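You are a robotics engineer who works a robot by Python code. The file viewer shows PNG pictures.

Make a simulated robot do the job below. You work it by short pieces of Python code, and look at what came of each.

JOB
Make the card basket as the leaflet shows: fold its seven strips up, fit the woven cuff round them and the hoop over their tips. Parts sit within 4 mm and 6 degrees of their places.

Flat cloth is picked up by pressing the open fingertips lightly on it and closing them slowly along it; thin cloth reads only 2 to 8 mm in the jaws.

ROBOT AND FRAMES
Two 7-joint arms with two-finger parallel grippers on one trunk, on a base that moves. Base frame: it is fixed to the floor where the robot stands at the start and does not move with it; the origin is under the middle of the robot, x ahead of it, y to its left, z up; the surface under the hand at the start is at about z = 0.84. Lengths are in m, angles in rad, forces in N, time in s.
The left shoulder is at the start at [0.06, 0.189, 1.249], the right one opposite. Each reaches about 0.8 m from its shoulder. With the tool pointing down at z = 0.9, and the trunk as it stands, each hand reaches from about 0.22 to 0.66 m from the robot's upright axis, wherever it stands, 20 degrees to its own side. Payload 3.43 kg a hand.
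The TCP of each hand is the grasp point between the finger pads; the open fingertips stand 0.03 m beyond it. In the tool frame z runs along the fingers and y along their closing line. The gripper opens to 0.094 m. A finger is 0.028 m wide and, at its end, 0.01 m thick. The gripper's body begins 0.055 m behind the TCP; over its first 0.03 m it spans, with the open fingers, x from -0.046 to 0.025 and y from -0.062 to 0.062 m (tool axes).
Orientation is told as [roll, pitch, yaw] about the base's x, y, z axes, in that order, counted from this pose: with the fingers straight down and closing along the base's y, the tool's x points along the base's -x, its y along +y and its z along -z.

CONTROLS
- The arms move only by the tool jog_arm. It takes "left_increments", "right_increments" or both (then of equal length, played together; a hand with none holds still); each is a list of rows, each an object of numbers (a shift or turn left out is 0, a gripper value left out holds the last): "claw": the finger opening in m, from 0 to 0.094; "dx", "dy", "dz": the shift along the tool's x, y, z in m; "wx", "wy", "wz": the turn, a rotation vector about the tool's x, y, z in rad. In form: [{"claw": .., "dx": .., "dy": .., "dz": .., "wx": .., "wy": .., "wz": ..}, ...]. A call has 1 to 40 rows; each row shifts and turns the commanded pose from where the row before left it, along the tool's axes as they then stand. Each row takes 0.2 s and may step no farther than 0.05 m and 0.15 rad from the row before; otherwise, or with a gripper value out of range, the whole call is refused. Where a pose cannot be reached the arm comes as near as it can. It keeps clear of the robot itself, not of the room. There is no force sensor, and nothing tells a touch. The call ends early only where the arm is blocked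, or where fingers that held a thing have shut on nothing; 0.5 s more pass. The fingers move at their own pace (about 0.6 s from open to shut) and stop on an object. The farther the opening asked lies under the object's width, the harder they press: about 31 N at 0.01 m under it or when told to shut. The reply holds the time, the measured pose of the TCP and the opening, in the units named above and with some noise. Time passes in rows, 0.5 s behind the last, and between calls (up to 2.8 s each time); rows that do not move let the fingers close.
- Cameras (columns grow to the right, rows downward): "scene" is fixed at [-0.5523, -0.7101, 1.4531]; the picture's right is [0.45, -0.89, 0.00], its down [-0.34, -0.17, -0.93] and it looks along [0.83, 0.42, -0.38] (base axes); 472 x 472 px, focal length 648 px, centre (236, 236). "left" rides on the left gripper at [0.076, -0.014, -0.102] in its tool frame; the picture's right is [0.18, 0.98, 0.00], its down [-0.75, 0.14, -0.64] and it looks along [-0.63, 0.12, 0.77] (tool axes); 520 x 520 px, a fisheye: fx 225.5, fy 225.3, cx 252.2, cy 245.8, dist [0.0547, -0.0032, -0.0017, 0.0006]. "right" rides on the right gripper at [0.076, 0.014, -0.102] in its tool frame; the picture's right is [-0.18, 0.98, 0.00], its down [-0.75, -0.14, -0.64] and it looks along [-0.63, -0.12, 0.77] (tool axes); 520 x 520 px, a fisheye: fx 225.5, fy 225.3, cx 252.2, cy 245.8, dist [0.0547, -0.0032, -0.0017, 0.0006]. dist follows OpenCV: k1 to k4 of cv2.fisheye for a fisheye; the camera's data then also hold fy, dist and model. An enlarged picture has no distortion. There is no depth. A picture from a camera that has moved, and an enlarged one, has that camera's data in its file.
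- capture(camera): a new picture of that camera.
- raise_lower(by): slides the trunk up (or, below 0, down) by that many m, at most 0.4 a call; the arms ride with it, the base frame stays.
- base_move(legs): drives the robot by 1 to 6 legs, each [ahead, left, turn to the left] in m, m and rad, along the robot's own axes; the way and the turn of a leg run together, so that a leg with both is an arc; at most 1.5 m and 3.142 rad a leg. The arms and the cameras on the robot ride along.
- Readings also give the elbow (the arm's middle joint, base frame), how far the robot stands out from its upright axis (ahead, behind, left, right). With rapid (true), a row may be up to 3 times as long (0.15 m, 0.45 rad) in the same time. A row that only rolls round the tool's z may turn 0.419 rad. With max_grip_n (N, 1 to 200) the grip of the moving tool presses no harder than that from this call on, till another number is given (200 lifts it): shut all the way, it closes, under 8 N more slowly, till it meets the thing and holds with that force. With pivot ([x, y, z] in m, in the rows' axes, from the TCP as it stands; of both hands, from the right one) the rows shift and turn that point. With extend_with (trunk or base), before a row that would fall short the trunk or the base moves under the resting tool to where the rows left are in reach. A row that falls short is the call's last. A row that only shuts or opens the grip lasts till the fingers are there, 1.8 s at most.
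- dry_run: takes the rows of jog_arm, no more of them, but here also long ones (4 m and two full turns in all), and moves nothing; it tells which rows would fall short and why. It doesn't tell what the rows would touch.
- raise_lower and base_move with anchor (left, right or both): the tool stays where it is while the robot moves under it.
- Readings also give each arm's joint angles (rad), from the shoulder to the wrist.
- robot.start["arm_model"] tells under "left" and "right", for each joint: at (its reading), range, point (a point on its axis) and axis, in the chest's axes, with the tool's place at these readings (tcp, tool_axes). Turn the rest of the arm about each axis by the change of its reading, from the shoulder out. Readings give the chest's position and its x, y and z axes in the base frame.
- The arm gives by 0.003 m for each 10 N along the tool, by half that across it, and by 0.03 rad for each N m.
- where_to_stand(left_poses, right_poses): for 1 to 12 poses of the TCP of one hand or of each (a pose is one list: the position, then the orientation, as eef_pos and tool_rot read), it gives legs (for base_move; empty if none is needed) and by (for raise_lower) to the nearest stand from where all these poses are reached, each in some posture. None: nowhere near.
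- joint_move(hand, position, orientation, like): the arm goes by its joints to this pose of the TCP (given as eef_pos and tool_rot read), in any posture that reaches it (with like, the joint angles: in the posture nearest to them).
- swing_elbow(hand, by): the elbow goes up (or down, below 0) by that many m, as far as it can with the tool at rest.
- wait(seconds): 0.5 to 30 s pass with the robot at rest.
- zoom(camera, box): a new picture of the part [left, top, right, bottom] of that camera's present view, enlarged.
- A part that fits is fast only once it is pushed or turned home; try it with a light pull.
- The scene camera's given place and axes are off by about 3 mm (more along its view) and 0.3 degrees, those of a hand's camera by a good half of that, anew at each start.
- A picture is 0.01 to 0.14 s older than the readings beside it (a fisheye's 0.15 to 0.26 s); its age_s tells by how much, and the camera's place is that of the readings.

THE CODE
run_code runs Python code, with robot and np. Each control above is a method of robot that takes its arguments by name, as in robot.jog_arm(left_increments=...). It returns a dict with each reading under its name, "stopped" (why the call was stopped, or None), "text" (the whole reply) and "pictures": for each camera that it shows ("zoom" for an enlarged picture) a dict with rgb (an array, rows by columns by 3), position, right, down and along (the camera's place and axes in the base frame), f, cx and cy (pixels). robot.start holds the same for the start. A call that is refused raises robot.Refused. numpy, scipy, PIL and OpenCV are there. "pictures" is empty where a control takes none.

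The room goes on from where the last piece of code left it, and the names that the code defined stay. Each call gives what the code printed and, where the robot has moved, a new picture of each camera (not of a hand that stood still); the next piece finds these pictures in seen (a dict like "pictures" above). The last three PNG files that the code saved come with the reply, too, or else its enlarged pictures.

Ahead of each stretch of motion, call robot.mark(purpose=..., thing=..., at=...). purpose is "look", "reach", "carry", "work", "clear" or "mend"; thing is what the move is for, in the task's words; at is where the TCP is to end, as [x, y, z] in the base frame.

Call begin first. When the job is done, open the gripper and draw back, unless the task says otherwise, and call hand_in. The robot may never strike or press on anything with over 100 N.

Request:
begin()

```text
The code runs in /workdir/runs/start0.
clock: 0.0
left_eef_pos: [0.4864, 0.2327, 1.0442]
left_tool_rot: [0.0, 0.001, -0.001]
left_gripper_width: 0.0937
left_joint angles: [0.101, 0.602, 0.325, 1.581, 0.0, 0.635, -0.101]
left_elbow: [0.2971, 0.2154, 1.4472]
right_eef_pos: [0.3231, -0.1335, 1.0472]
right_tool_rot: [0.0, 0.002, 0.0]
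right_gripper_width: 0.0939
right_joint angles: [-0.209, 0.223, 0.464, 2.185, 0.0, 0.267, 0.211]
right_elbow: [0.2184, -0.1537, 1.5065]
trunk travel left (down, up): [-0.821, 0.169]
robot x, y, heading: [-0.0003, 0.0023, -0.003]
stands out: [0.532, 0.23, 0.294, 0.266]
chest position: [0.0028, 0.0001, 1.2495]
chest axes: [[1.0, 0.0, -0.0016], [0.0, 1.0, -0.0003], [0.0016, 0.0003, 1.0]]
at 0 s; pictures: scene, right, left
```

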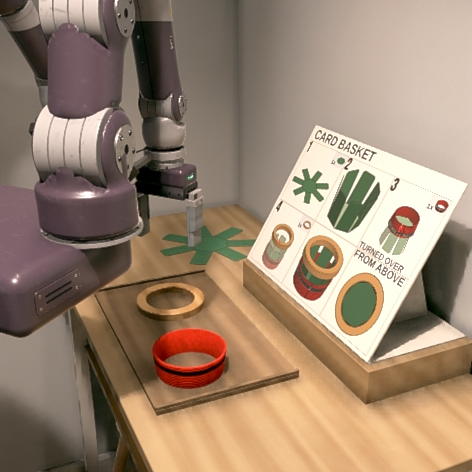

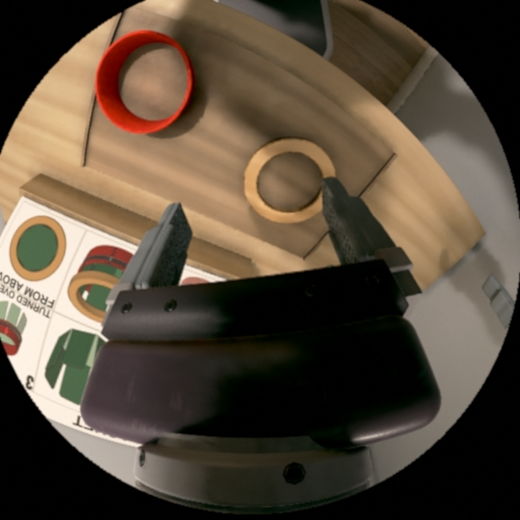

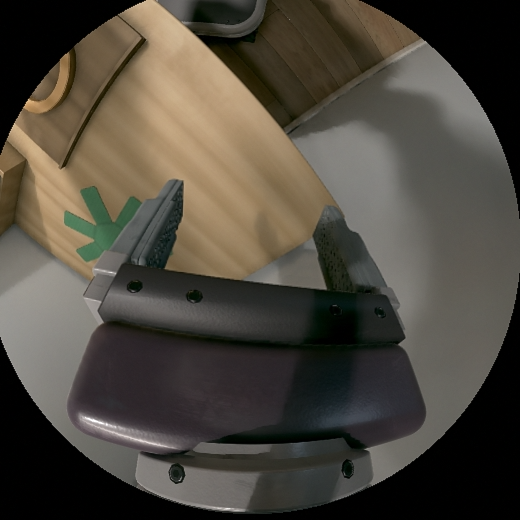

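```python
from PIL import Image
print(robot.start.keys())
print(robot.start['text'])
print(robot.start['arm_model'])
for k,v in robot.start['pictures'].items():
    print(k,{a:b for a,b in v.items() if a!='rgb'})
r=robot.zoom(camera='scene',box=[240,115,472,370])
print(r['text'])
z=r['pictures']['zoom']; print(z['rgb'].shape,{a:b for a,b in z.items() if a!='rgb'})
Image.fromarray(z['rgb']).save('leaf.png')
```

```text
dict_keys(['stopped', 'text', 'clock', 'left_eef_pos', 'left_tool_rot', 'left_gripper_width', 'left_joint angles', 'left_elbow', 'right_eef_pos', 'right_tool_rot', 'right_gripper_width', 'right_joint angles', 'right_elbow', 'trunk travel left (down, up)', 'robot x, y, heading', 'stands out', 'chest position', 'chest axes', 'pictures', 'arm_model'])
clock: 0.0
left_eef_pos: [0.4864, 0.2327, 1.0442]
left_tool_rot: [0.0, 0.001, -0.001]
left_gripper_width: 0.0937
left_joint angles: [0.101, 0.602, 0.325, 1.581, 0.0, 0.635, -0.101]
left_elbow: [0.2971, 0.2154, 1.4472]
right_eef_pos: [0.3231, -0.1335, 1.0472]
right_tool_rot: [0.0, 0.002, 0.0]
right_gripper_width: 0.0939
right_joint angles: [-0.209, 0.223, 0.464, 2.185, 0.0, 0.267, 0.211]
right_elbow: [0.2184, -0.1537, 1.5065]
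trunk travel left (down, up): [-0.821, 0.169]
robot x, y, heading: [-0.0003, 0.0023, -0.003]
stands out: [0.532, 0.23, 0.294, 0.266]
chest position: [0.0028, 0.0001, 1.2495]
chest axes: [[1.0, 0.0, -0.0016], [0.0, 1.0, -0.0003], [0.0016, 0.0003, 1.0]]
{'left': {'at': [0.10158, 0.60144, 0.32393, 1.58109, 0.0, 0.63443, -0.10158], 'range': [[-2.25147, 2.25147], [-0.31416, 2.70526], [-0.45379, 1.65806], [0.03491, 2.56563], [-2.86234, 2.86234], [-2.00713, 0.95993], [-3.00197, 3.00197]], 'point': [[0.0581, 0.1885, -0.0994], [0.058, 0.1885, 0.0006], [0.1471, 0.1975, 0.1316], [0.2939, 0.2125, 0.1996], [0.3729, 0.2205, 0.1507], [0.4817, 0.2316, 0.0028], [0.4818, 0.2317, -0.0672]], 'axis': [[-0.0016, -0.0003, 1.0], [-0.1014, 0.9948, 0.0001], [-0.1014, 0.9948, 0.0001], [-0.1014, 0.9948, 0.0001], [-0.5915, -0.0604, 0.804], [-0.1014, 0.9948, 0.0001], [-0.0022, -0.0003, 1.0]], 'slides': [False, False, False, False, False, False, False], 'tcp': [0.4821, 0.2317, -0.2022], 'tool_axes': [[-1.0, 0.0001, -0.0022], [0.0001, 1.0, 0.0003], [0.0022, 0.0003, -1.0]]}, 'right': {'at': [-0.20996, 0.22427, 0.46356, 2.18568, -0.00052, 0.26756, 0.21031], 'range': [[-2.25147, 2.25147], [-0.31416, 2.70526], [-0.45379, 1.65806], [0.03491, 2.56563], [-2.86234, 2.86234], [-2.00713, 0.95993], [-3.00197, 3.00197]], 'point': [[0.0581, -0.1892, -0.0996], [0.058, -0.1892, 0.0004], [0.0922, -0.1819, 0.1553], [0.2168, -0.1553, 0.2561], [0.2721, -0.1436, 0.182], [0.32, -0.1334, 0.0047], [0.3202, -0.1333, -0.0653]], 'axis': [[0.0016, 0.0003, -1.0], [-0.2084, 0.978, 0.0], [-0.2084, 0.978, 0.0], [-0.2084, 0.978, 0.0], [0.2606, 0.0555, -0.9638], [-0.2089, 0.9779, -0.0002], [0.0021, 0.0003, -1.0]], 'slides': [False, False, False, False, False, False, False], 'tcp': [0.3205, -0.1333, -0.2003], 'tool_axes': [[-1.0, -0.0001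, -0.0021], [-0.0001, 1.0, 0.0003], [0.0021, 0.0003, -1.0]]}}
scene {'position': array([-0.5523, -0.7101,  1.4531]), 'right': array([ 0.4521, -0.8919,  0.    ]), 'down': array([-0.3364, -0.1705, -0.9261]), 'along': array([ 0.8261,  0.4187, -0.3772]), 'f': 648.4, 'cx': 236.0, 'cy': 236.0, 'age_s': 0.061}
right {'position': array([ 0.2474, -0.1192,  1.1484]), 'right': array([ 0.1841,  0.9829, -0.0018]), 'down': array([ 0.7552, -0.1402,  0.6402]), 'along': array([ 0.6291, -0.1192, -0.7682]), 'f': 225.5, 'cx': 252.2, 'cy': 245.8, 'fy': 225.3, 'dist': array([ 0.0547, -0.0032, -0.0017,  0.0006]), 'model': 'fisheye', 'age_s': 0.179}
left {'position': array([0.4099, 0.2172, 1.147 ]), 'right': array([-1.830e-01,  9.831e-01, -6.000e-04]), 'down': array([0.7549, 0.141 , 0.6405]), 'along': array([ 0.6297,  0.1169, -0.768 ]), 'f': 225.5, 'cx': 252.2, 'cy': 245.8, 'fy': 225.3, 'dist': array([ 0.0547, -0.0032, -0.0017,  0.0006]), 'model': 'fisheye', 'age_s': 0.185}
1.85 times; it has an f, cx and cy of its own
(472, 472, 3) {'position': array([-0.5523, -0.7101,  1.4531]), 'right': array([ 0.4521, -0.8919,  0.    ]), 'down': array([-0.3364, -0.1705, -0.9261]), 'along': array([ 0.8261,  0.4187, -0.3772]), 'f': 1200.2, 'cx': 35.2, 'cy': 224.0, 'age_s': 0.061}
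at 0 s; pictures: leaf.png
```

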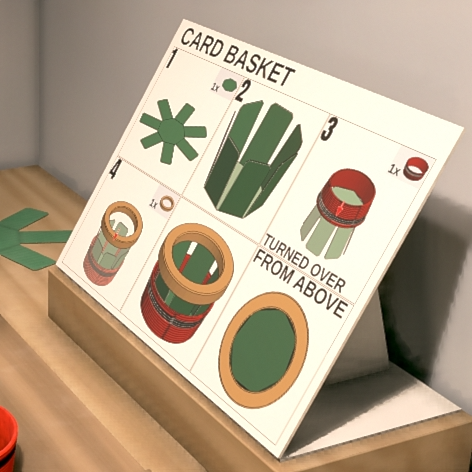

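```python
import cv2
def Z(cam,box):
    r=robot.zoom(camera=cam,box=[int(b) for b in box]); return r['pictures']['zoom']
def sv(name,*ims,scale=1):
    ims=[i['rgb'] if isinstance(i,dict) else i for i in ims]
    h=max(i.shape[0] for i in ims)
    ims=[np.pad(i,((0,h-i.shape[0]),(0,0),(0,0))) for i in ims]
    a=np.hstack(ims)
    if scale!=1: a=cv2.resize(a,None,fx=scale,fy=scale,interpolation=cv2.INTER_CUBIC)
    Image.fromarray(a).save(name)
a=Z('scene',[280,135,360,215]); b=Z('scene',[315,152,400,237]); c=Z('scene',[370,175,460,265])
d=Z('scene',[245,198,325,278]); e=Z('scene',[280,225,360,305]); f=Z('scene',[320,250,420,350])
sv('a.png',a,b,scale=1.6); sv('b.png',c,d,scale=1.6); sv('c.png',e,f,scale=1.6)
```

```text
at 0 s; pictures: a.png, b.png, c.png
```

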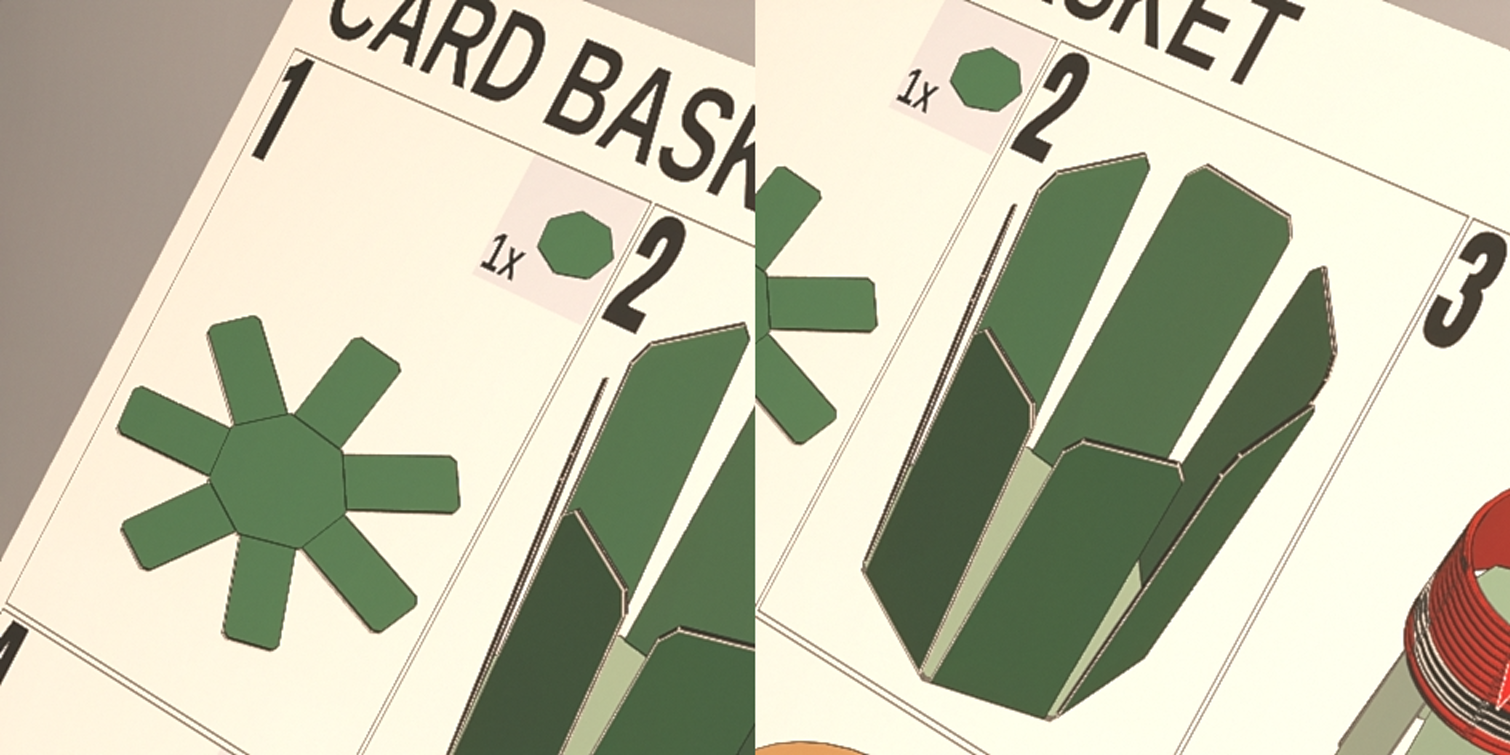

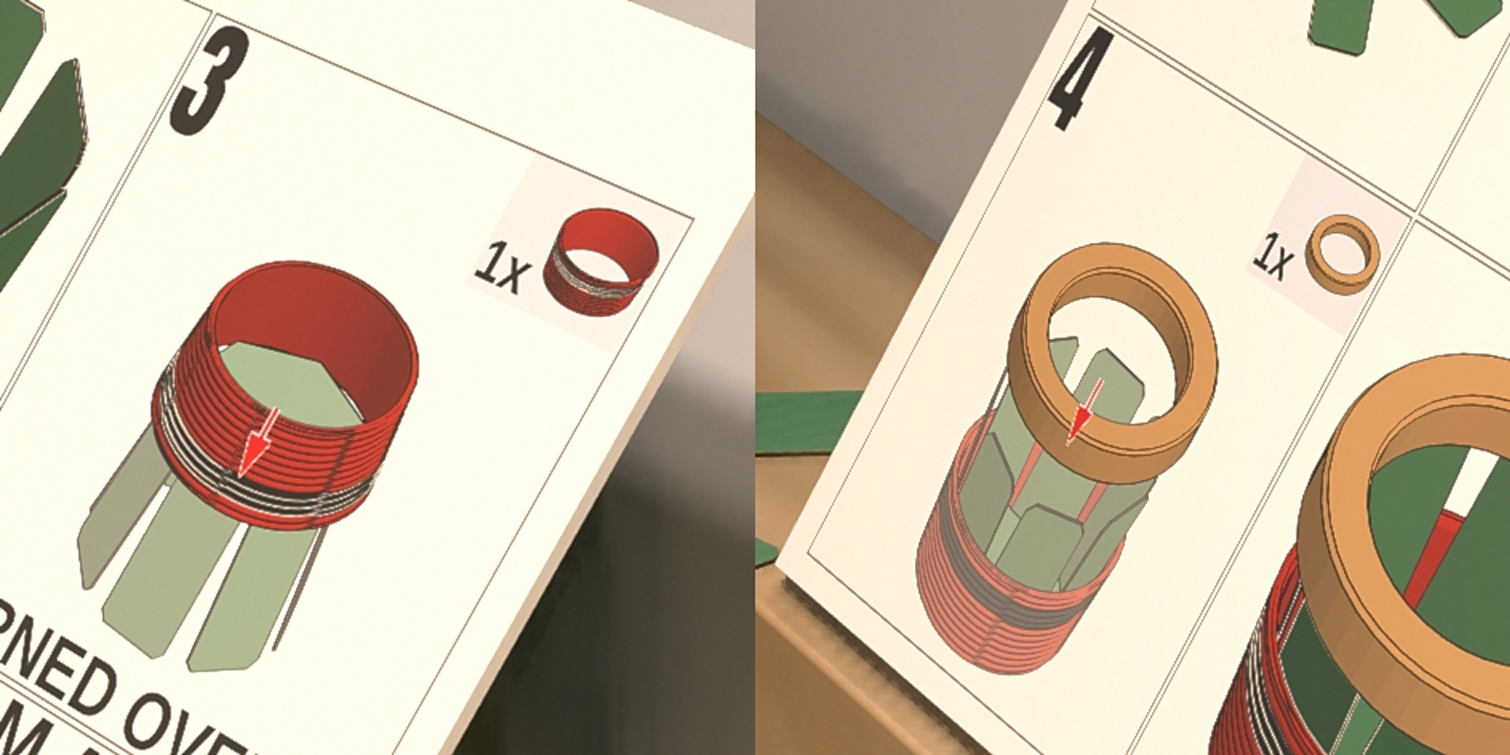

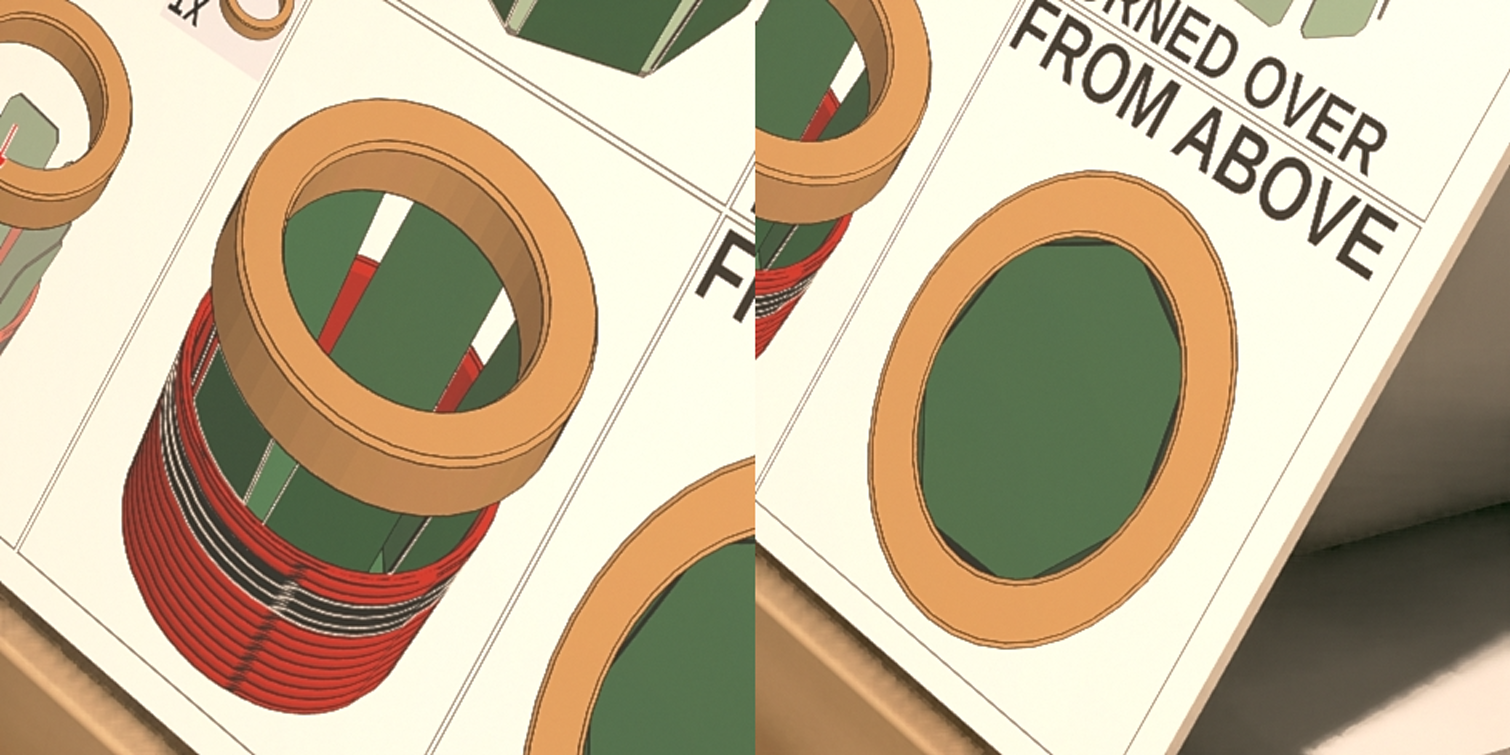

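```python
zb=Z('scene',[155,200,260,305]); zh=Z('scene',[130,260,210,340]); zc=Z('scene',[148,318,232,402])
sv('a.png',zb,scale=2); sv('b.png',zh,zc,scale=1.6)
rc=Z('right',[85,20,205,140]); rh=Z('right',[235,125,345,235]); lb=Z('left',[50,170,160,280])
sv('c.png',rc,rh,lb,scale=1.2)
for z in (zb,zh,zc,rc,rh,lb): print(z['rgb'].shape,{a:b for a,b in z.items() if a!='rgb'})
```

```text
(472, 472, 3) {'position': array([-0.5523, -0.7101,  1.4531]), 'right': array([ 0.4521, -0.8919,  0.    ]), 'down': array([-0.3364, -0.1705, -0.9261]), 'along': array([ 0.8261,  0.4187, -0.3772]), 'f': 2914.7, 'cx': 364.1, 'cy': 161.8, 'age_s': 0.061}
(472, 472, 3) {'position': array([-0.5523, -0.7101,  1.4531]), 'right': array([ 0.4521, -0.8919,  0.    ]), 'down': array([-0.3364, -0.1705, -0.9261]), 'along': array([ 0.8261,  0.4187, -0.3772]), 'f': 3825.6, 'cx': 625.4, 'cy': -141.6, 'age_s': 0.061}
(472, 472, 3) {'position': array([-0.5523, -0.7101,  1.4531]), 'right': array([ 0.4521, -0.8919,  0.    ]), 'down': array([-0.3364, -0.1705, -0.9261]), 'along': array([ 0.8261,  0.4187, -0.3772]), 'f': 3643.4, 'cx': 494.5, 'cy': -460.8, 'age_s': 0.061}
(520, 520, 3) {'position': array([ 0.2474, -0.1192,  1.1484]), 'right': array([ 0.1841,  0.9829, -0.0018]), 'down': array([ 0.7552, -0.1402,  0.6402]), 'along': array([ 0.6291, -0.1192, -0.7682]), 'f': 271.0, 'cx': 581.1, 'cy': 581.1, 'age_s': 0.179}
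(520, 520, 3) {'position': array([ 0.2474, -0.1192,  1.1484]), 'right': array([ 0.1841,  0.9829, -0.0018]), 'down': array([ 0.7552, -0.1402,  0.6402]), 'along': array([ 0.6291, -0.1192, -0.7682]), 'f': 914.8, 'cx': 81.4, 'cy': 563.9, 'age_s': 0.179}
(520, 520, 3) {'position': array([0.4099, 0.2172, 1.147 ]), 'right': array([-1.830e-01,  9.831e-01, -6.000e-04]), 'down': array([0.7549, 0.141 , 0.6405]), 'along': array([ 0.6297,  0.1169, -0.768 ]), 'f': 654.2, 'cx': 801.1, 'cy': 344.8, 'age_s': 0.185}
at 0 s; pictures: a.png, b.png, c.png
```

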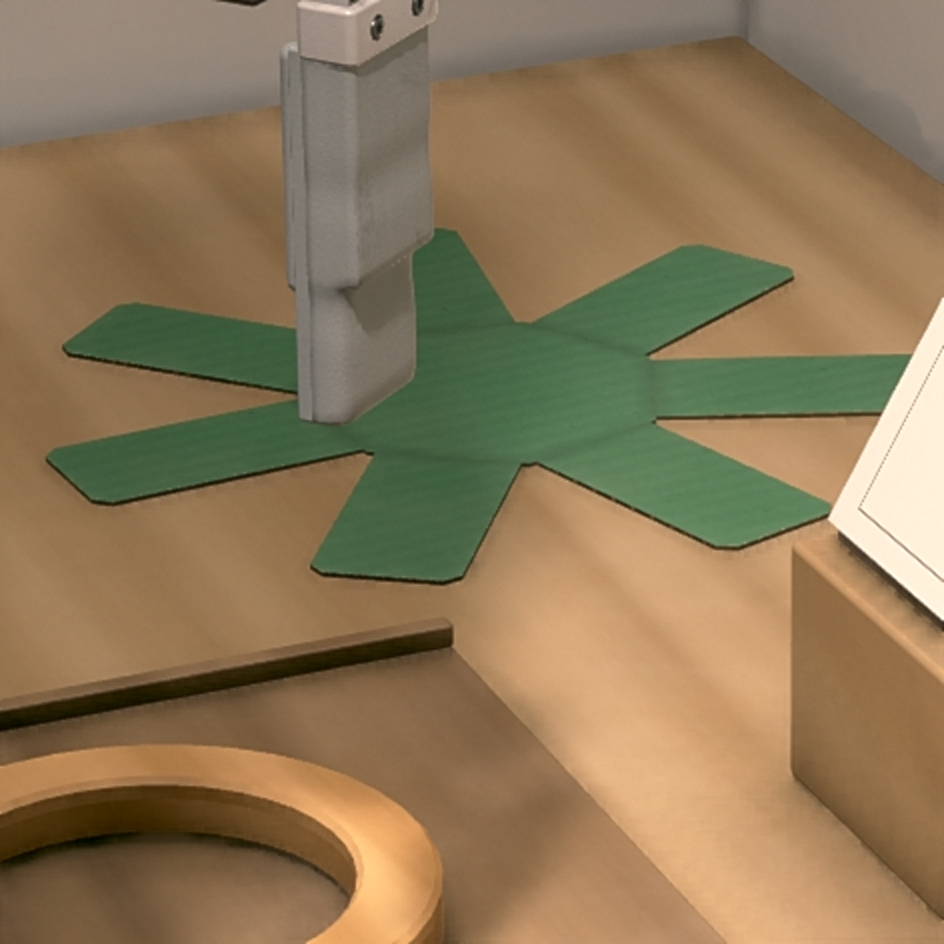

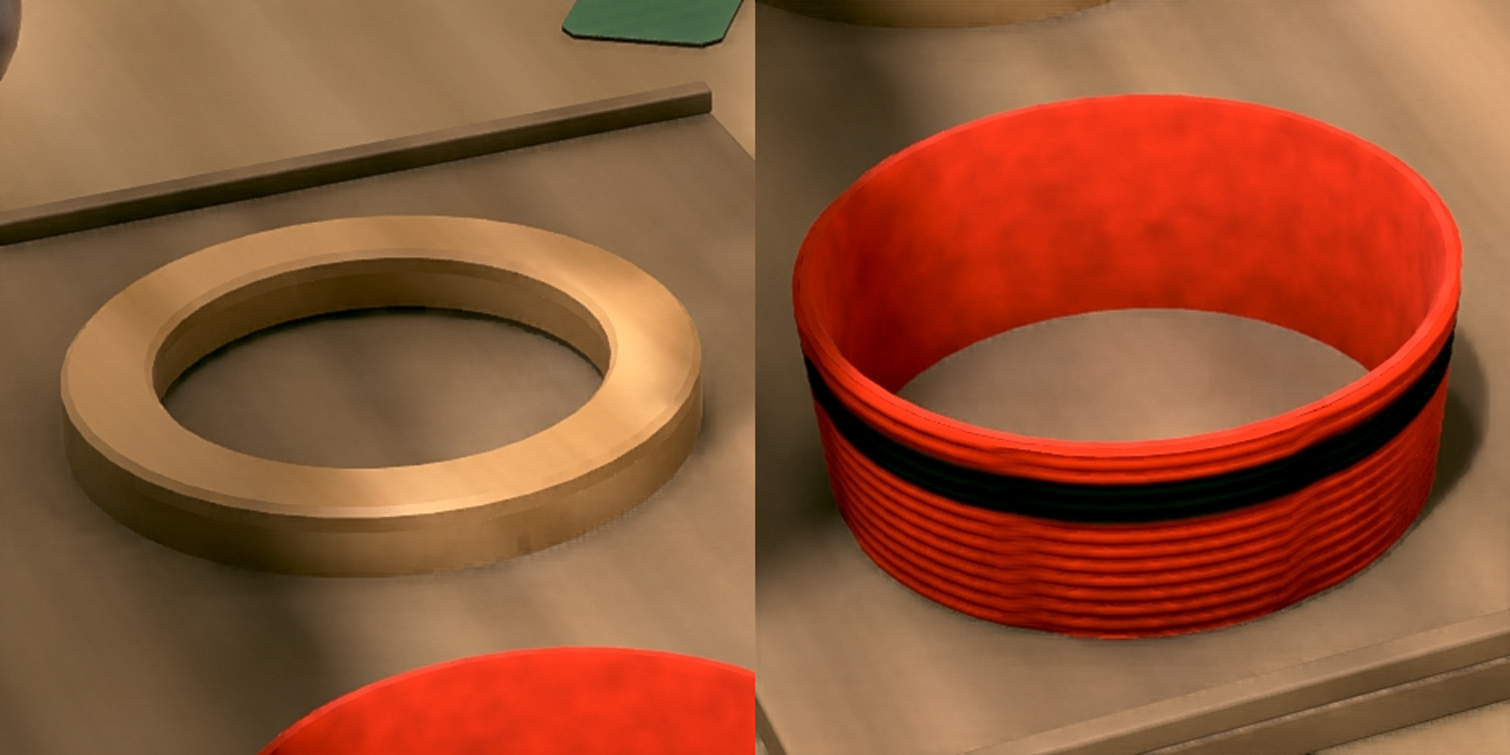

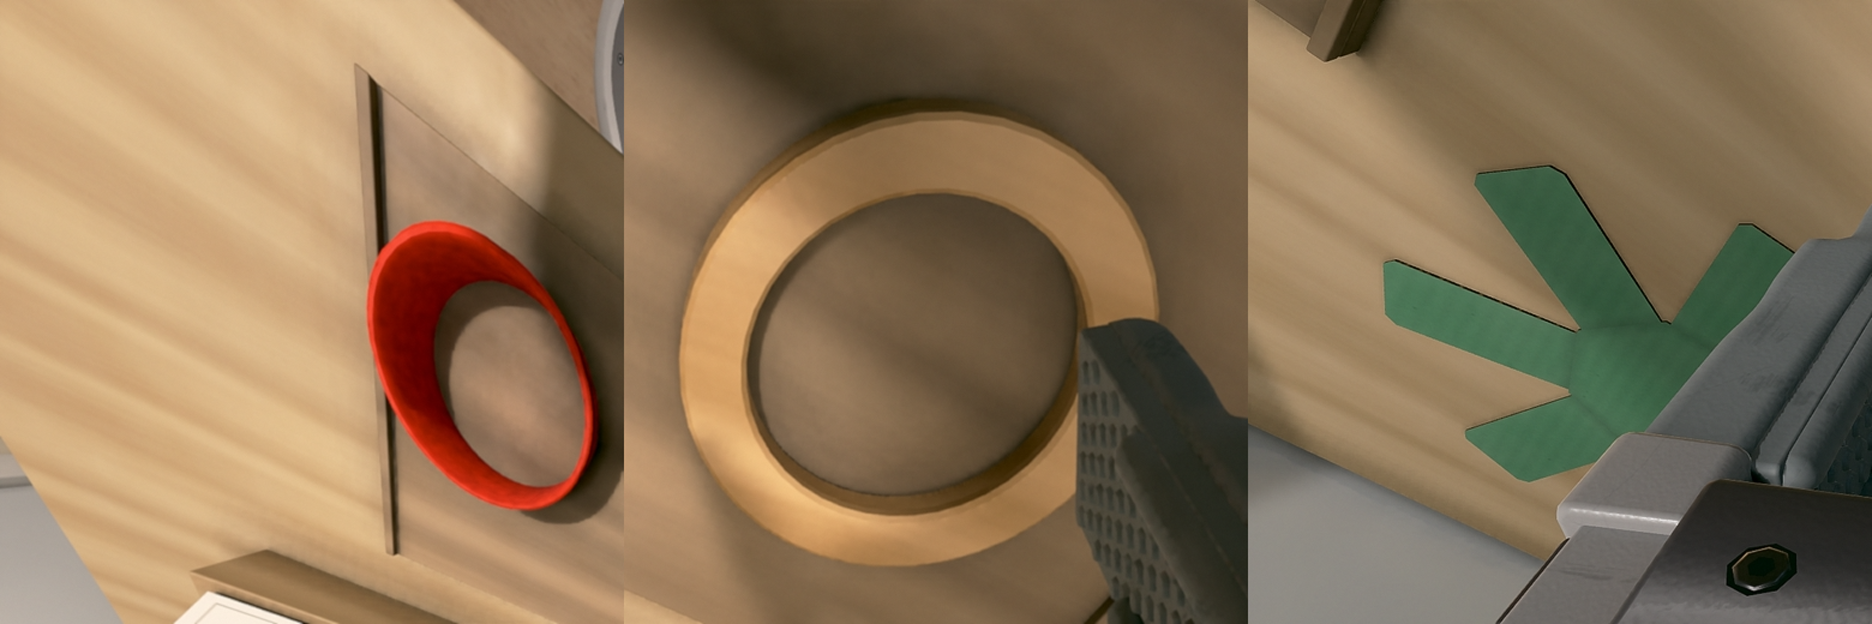

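```python
def proj(c,P):
    P=np.asarray(P,float); d=P-c['position']
    x=d@c['right']; y=d@c['down']; z=d@c['along']
    if c.get('model')=='fisheye':
        r=np.hypot(x,y); th=np.arctan2(r,z); k=c['dist']
        td=th*(1+k[0]*th**2+k[1]*th**4+k[2]*th**6+k[3]*th**8)
        s=td/np.maximum(r,1e-12)
        return np.stack([c['cx']+c['f']*x*s,c['cy']+c['fy']*y*s],-1)
    z=np.where(z>1e-6,z,1e-6)
    return np.stack([c['cx']+c['f']*x/z,c['cy']+c.get('fy',c['f'])*y/z],-1)
def ray(c,uv):
    uv=np.asarray(uv,float)
    x=(uv[...,0]-c['cx'])/c['f']; y=(uv[...,1]-c['cy'])/c.get('fy',c['f'])
    if c.get('model')=='fisheye':
        td=np.hypot(x,y); th=td.copy(); k=c['dist']
        for _ in range(20):
            th=td/(1+k[0]*th**2+k[1]*th**4+k[2]*th**6+k[3]*th**8)
        s=np.sin(th)/np.maximum(td,1e-12); x,y,z=x*s,y*s,np.cos(th)
    else: z=np.ones_like(x)
    d=x[...,None]*c['right']+y[...,None]*c['down']+z[...,None]*c['along']
    return d/np.linalg.norm(d,axis=-1,keepdims=True)
def onz(c,uv,z):
    d=ray(c,uv); t=(z-c['position'][2])/d[...,2]
    return c['position']+d*t[...,None]
def tri(obs):
    A=np.zeros((3,3)); b=np.zeros(3)
    for c,uv in obs:
        d=ray(c,np.array(uv,float)); M=np.eye(3)-np.outer(d,d); A+=M; b+=M@c['position']
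    p=np.linalg.solve(A,b)
    return p,[np.linalg.norm(np.cross(p-c['position'],ray(c,np.array(uv,float)))) for c,uv in obs]
def ortho(c,x0,x1,y0,y1,z,res=0.001,grid=0.05):
    # picture: up = +x, left = +y
    xs=np.arange(x1,x0,-res); ys=np.arange(y1,y0,-res)
    X,Y=np.meshgrid(xs,ys,indexing='ij')
    uv=proj(c,np.stack([X,Y,np.full_like(X,z)],-1)).astype(np.float32)-0.5
    im=cv2.remap(np.ascontiguousarray(c['rgb']),uv[...,0],uv[...,1],cv2.INTER_CUBIC)
    if grid:
        for x in np.arange(np.ceil(x0/grid)*grid,x1,grid):
            r=int(round((x1-x)/res)); cv2.line(im,(0,r),(im.shape[1],r),(0,255,255),1); cv2.putText(im,'%.2f'%x,(2,r-2),0,0.4,(255,255,255),1)
        for y in np.arange(np.ceil(y0/grid)*grid,y1,grid):
            r=int(round((y1-y)/res)); cv2.line(im,(r,0),(r,im.shape[0]),(0,255,255),1); cv2.putText(im,'%.2f'%y,(r+2,12),0,0.4,(255,255,255),1)
    return im
S0=robot.start['pictures']
sv('a.png',ortho(S0['scene'],0,1.0,-0.7,0.5,0.84,0.00125,0.1))
sv('b.png',ortho(S0['right'],0,1.0,-0.7,0.5,0.84,0.00125,0.1))
sv('c.png',ortho(S0['left'],0,1.0,-0.7,0.5,0.84,0.00125,0.1))
```

```text
at 0 s; pictures: a.png, b.png, c.png
```

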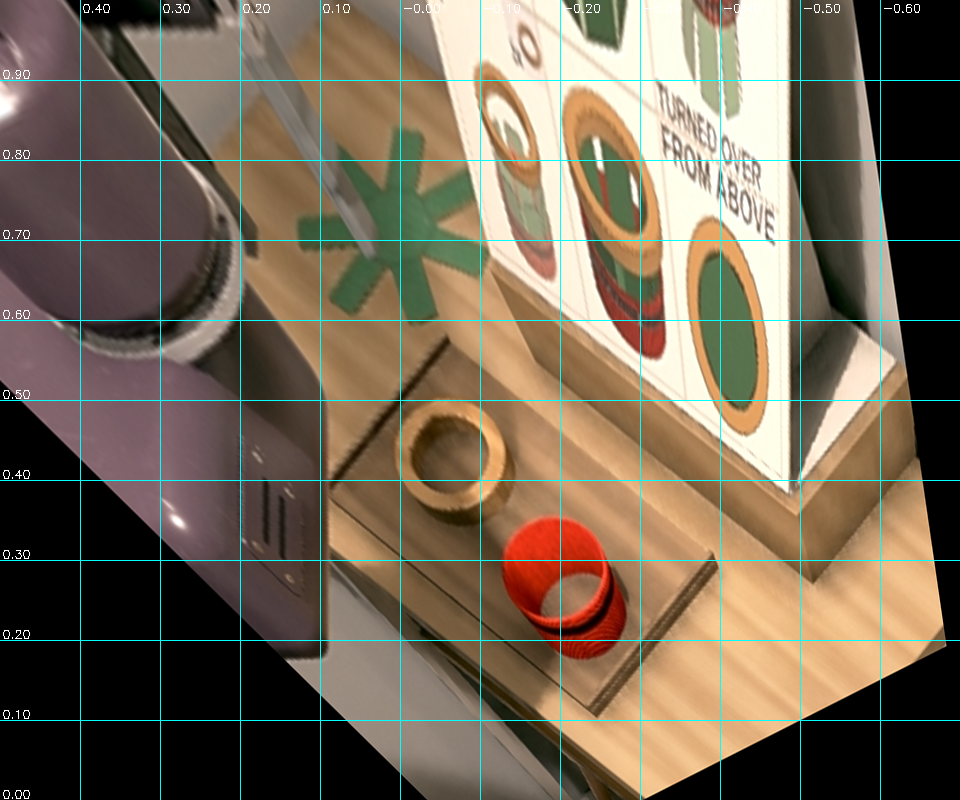

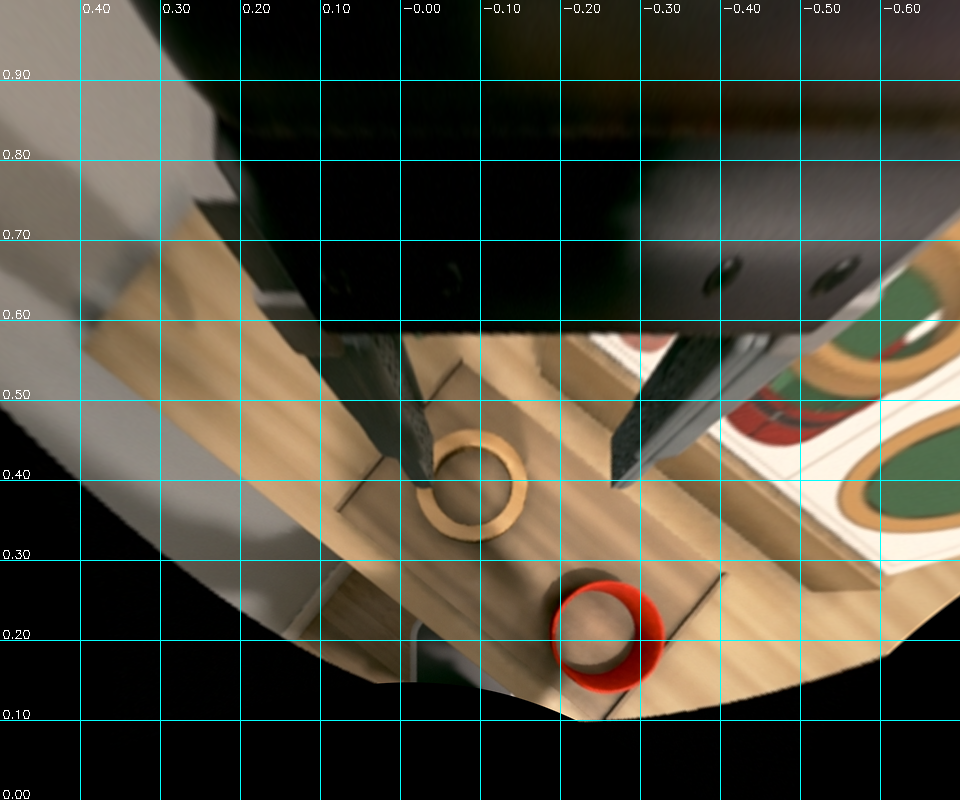

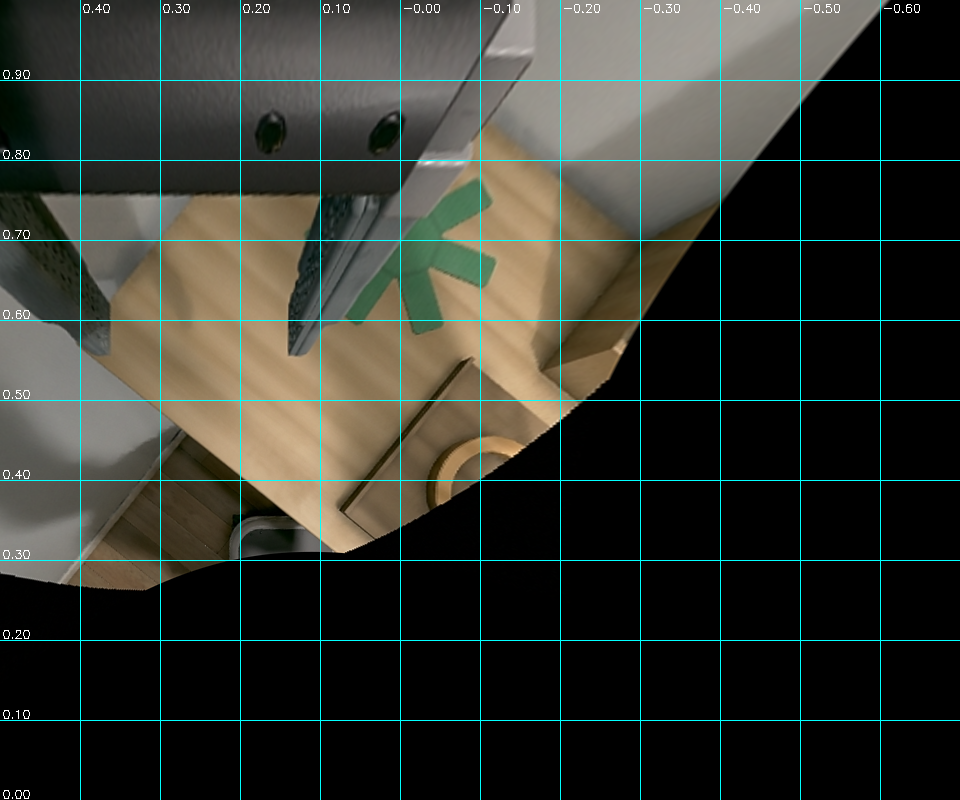

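```python
from scipy.optimize import least_squares
from scipy.spatial.transform import Rotation as Rot
# rough triangulation: inner notches
for s,l in [((525/2,463/2),((1580-1248)/1.2,331/1.2)),((372/2,451/2),((1667-1248)/1.2,324/1.2)),((655/2,419/2),((1570-1248)/1.2,392/1.2)),((448/2,619/2),((1326-1248)/1.2,61/1.2))]:
    print(tri([(zb,s),(lb,l)]))
zb1=Z('scene',[155,205,235,285]); zb2=Z('scene',[185,205,265,285])
lb1=Z('left',[58,180,146,268])
sv('a.png',zb1,zb2,scale=2); sv('b.png',lb1,scale=2)
```

```text
(array([ 0.66428921, -0.03279333,  0.84527644]), [np.float64(0.0021907095566723873), np.float64(0.0021907095566723283)])
(array([0.65346496, 0.00721051, 0.84484527]), [np.float64(0.0024735758476304593), np.float64(0.0024735758476305968)])
(array([ 0.70464468, -0.04975958,  0.84514574]), [np.float64(0.002657333868948181), np.float64(0.002657333868948113)])
(array([ 0.54866679, -0.07472583,  0.85730358]), [np.float64(0.002674322873259731), np.float64(0.0026743228732598657)])
at 0 s; pictures: a.png, b.png
```

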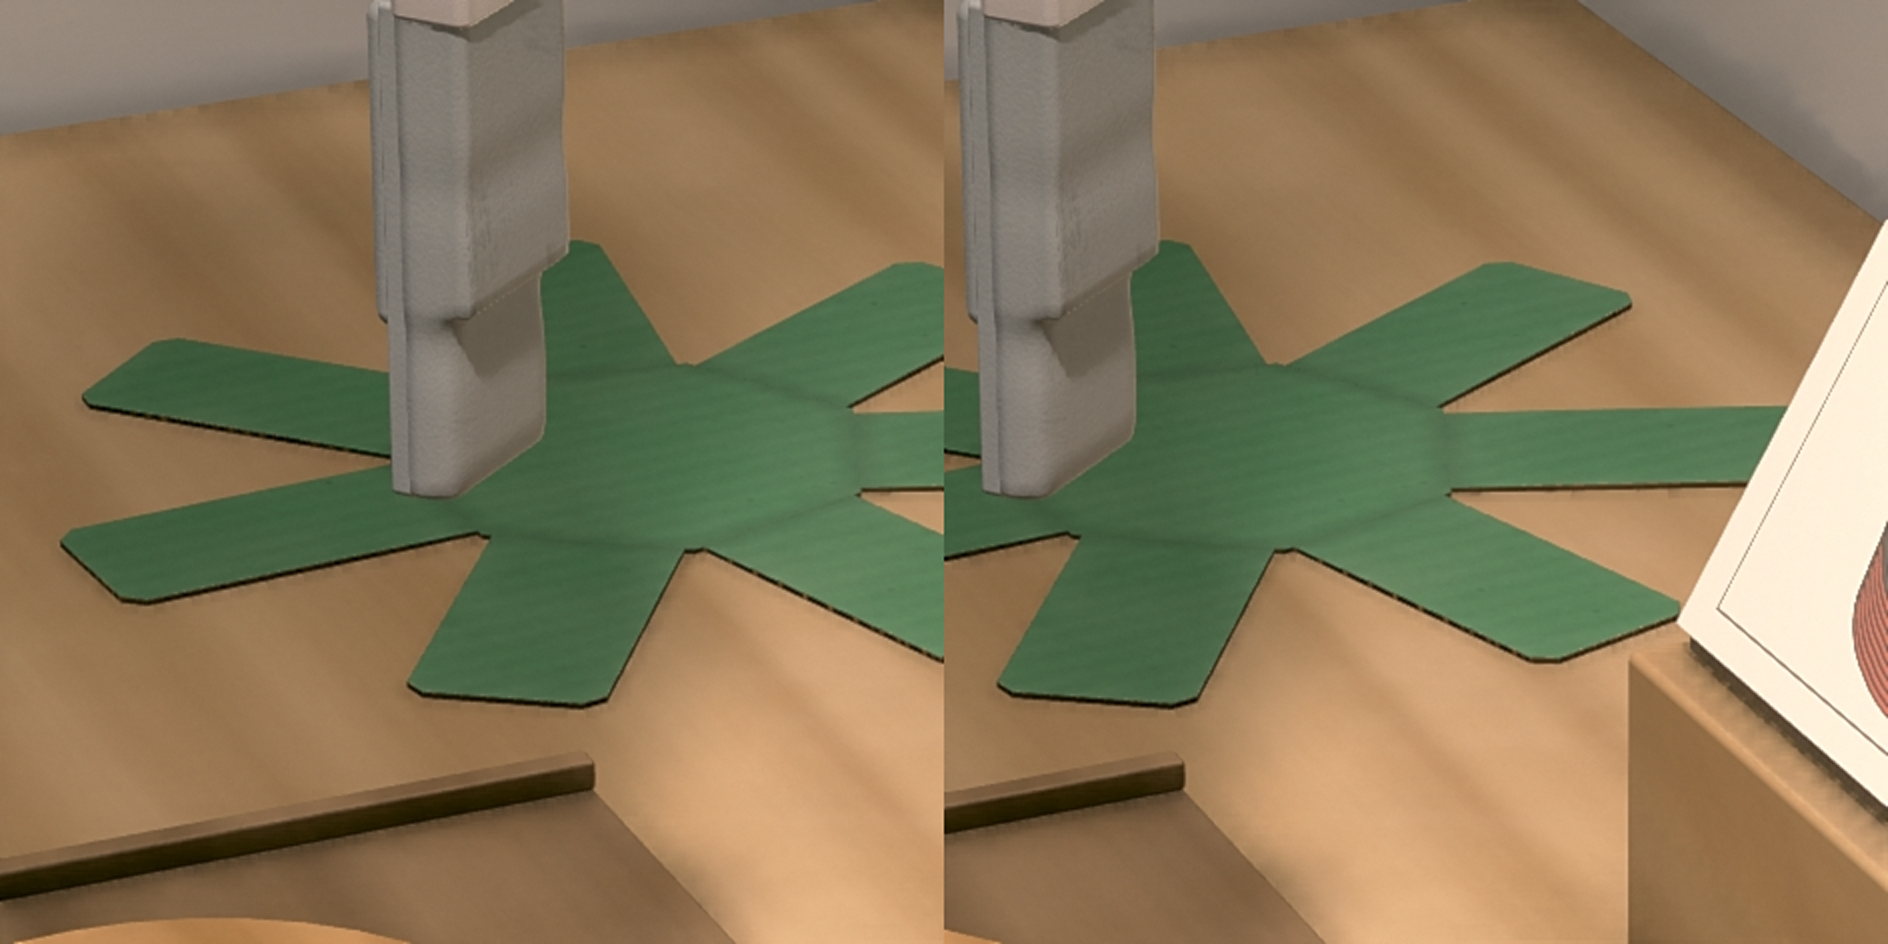

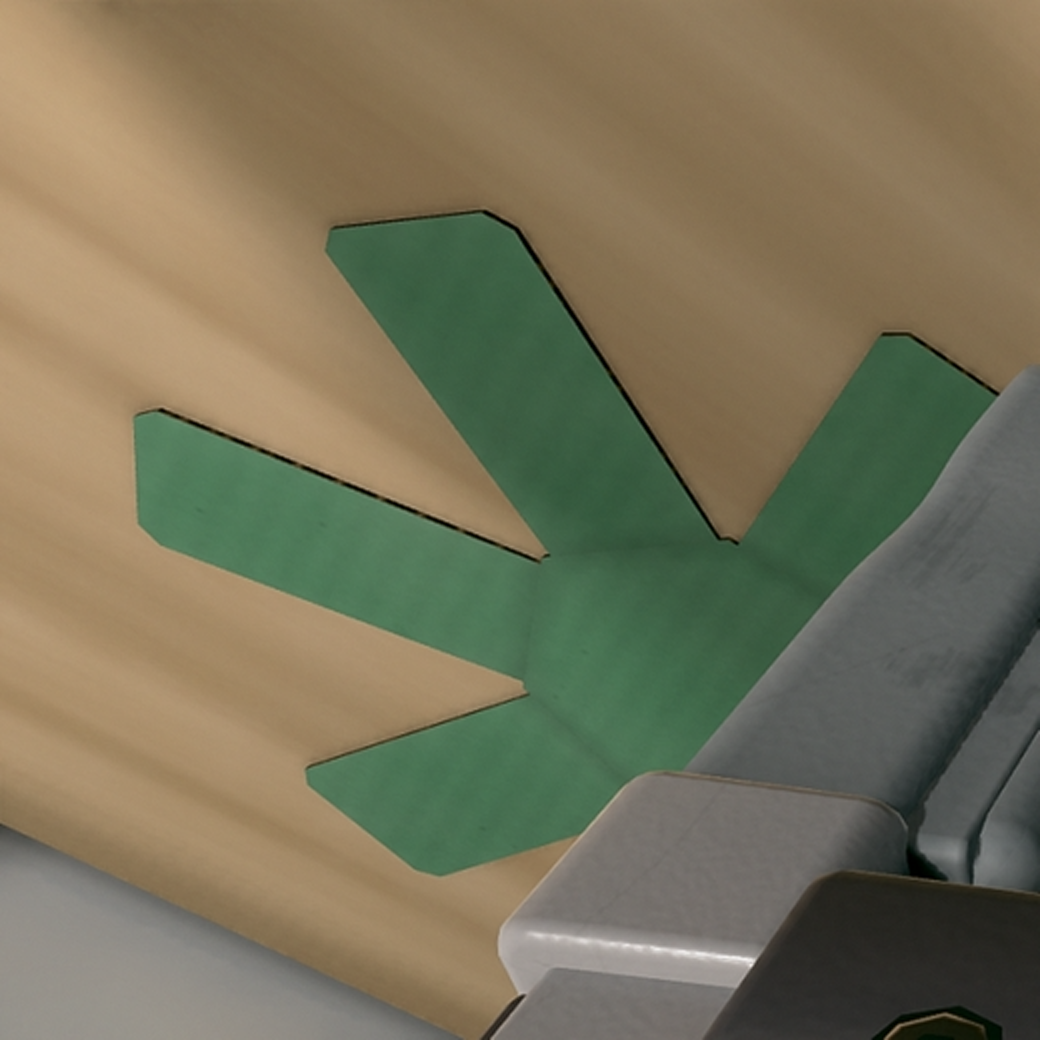

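```python
from scipy import ndimage as ndi
def gmask(rgb):
    a=rgb.astype(float); return (a[...,1]-a[...,0]>14)&(a[...,1]-a[...,2]>8)
def tablemask(rgb):
    a=rgb.astype(float); return (a[...,0]-a[...,2]>40)&(a[...,0]>a[...,1])&(a[...,0]<240)
def gedge(c):
    m=gmask(c['rgb']); m=ndi.binary_opening(m,iterations=1)
    t=ndi.binary_dilation(tablemask(c['rgb']),iterations=4)
    pts=[]
    e=m[:,1:]!=m[:,:-1]; r,cc=np.nonzero(e&t[:,1:]); pts.append(np.c_[cc+1.0,r+0.5])
    e=m[1:]!=m[:-1]; r,cc=np.nonzero(e&t[1:]); pts.append(np.c_[cc+0.5,r+1.0])
    return np.vstack(pts)
def star(cx,cy,th,a,R,w,ch):
    P=[]
    for k in range(7):
        t=th+k*2*np.pi/7; u=np.array([np.cos(t),np.sin(t)]); v=np.array([-u[1],u[0]])
        for (p,q) in [(a,-w/2),(R-ch,-w/2),(R,-w/2+ch),(R,w/2-ch),(R-ch,w/2),(a,w/2),(a,a*np.tan(np.pi/7))]:
            P.append(np.array([cx,cy])+p*u+q*v)
    return np.array(P)
def pdist(pts,poly,closed=True):
    A=poly if closed else poly[:-1]; B=np.roll(poly,-1,0) if closed else poly[1:]; d=B-A
    t=np.clip(((pts[:,None]-A)*d).sum(-1)/np.maximum((d*d).sum(-1),1e-18),0,1)
    return np.linalg.norm(pts[:,None]-(A+t[...,None]*d),axis=-1).min(1)
def fitstar(cams,z,p0):
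    E=[gedge(c)[::2] for c in cams]
    def res(p):
        S=star(*p); S=np.c_[S,np.full(len(S),z)]
        return np.concatenate([pdist(e,proj(c,S)) for c,e in zip(cams,E)])
    r=least_squares(res,p0,loss='soft_l1',x_scale=0.001)
    return r.x,np.median(np.abs(r.fun))
np.set_printoptions(precision=4,suppress=True,linewidth=150)
for z in (0.843,0.846,0.849):
    print(z,fitstar([zb1,zb2],z,[0.70,0.0,-0.1,0.045,0.12,0.04,0.004]),fitstar([lb1],z,[0.70,0.0,-0.1,0.045,0.12,0.04,0.004]))
rc1=Z('right',[92,25,200,137]); 
sv('a.png',ortho(rc,0.12,0.30,-0.34,-0.16,0.89,0.0002,0.02)); sv('b.png',ortho(rh,0.30,0.48,-0.18,0.0,0.862,0.0002,0.02))
```

```text
0.843 (array([ 0.711 ,  0.0038, -0.1534,  0.0453,  0.1208,  0.0388,  0.0038]), np.float64(0.32371400331215017)) (array([ 0.7002, -0.    , -0.1574,  0.0449,  0.1197,  0.0388, -0.011 ]), np.float64(0.22189755918018536))
0.846 (array([ 0.7048,  0.0003, -0.1534,  0.0451,  0.1202,  0.0386,  0.0038]), np.float64(0.32371400204990497)) (array([ 0.6974,  0.0021, -0.1574,  0.0444,  0.1185,  0.0385, -0.0048]), np.float64(0.2218975605396441))
0.849 (array([ 0.6986, -0.0032, -0.1534,  0.0448,  0.1196,  0.0384,  0.0038]), np.float64(0.3237140018707161)) (array([ 0.7003,  0.0271, -0.6686, -0.6276,  0.1119,  0.018 , -0.0398]), np.float64(4.138871717408318))
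at 0 s; pictures: a.png, b.png
```

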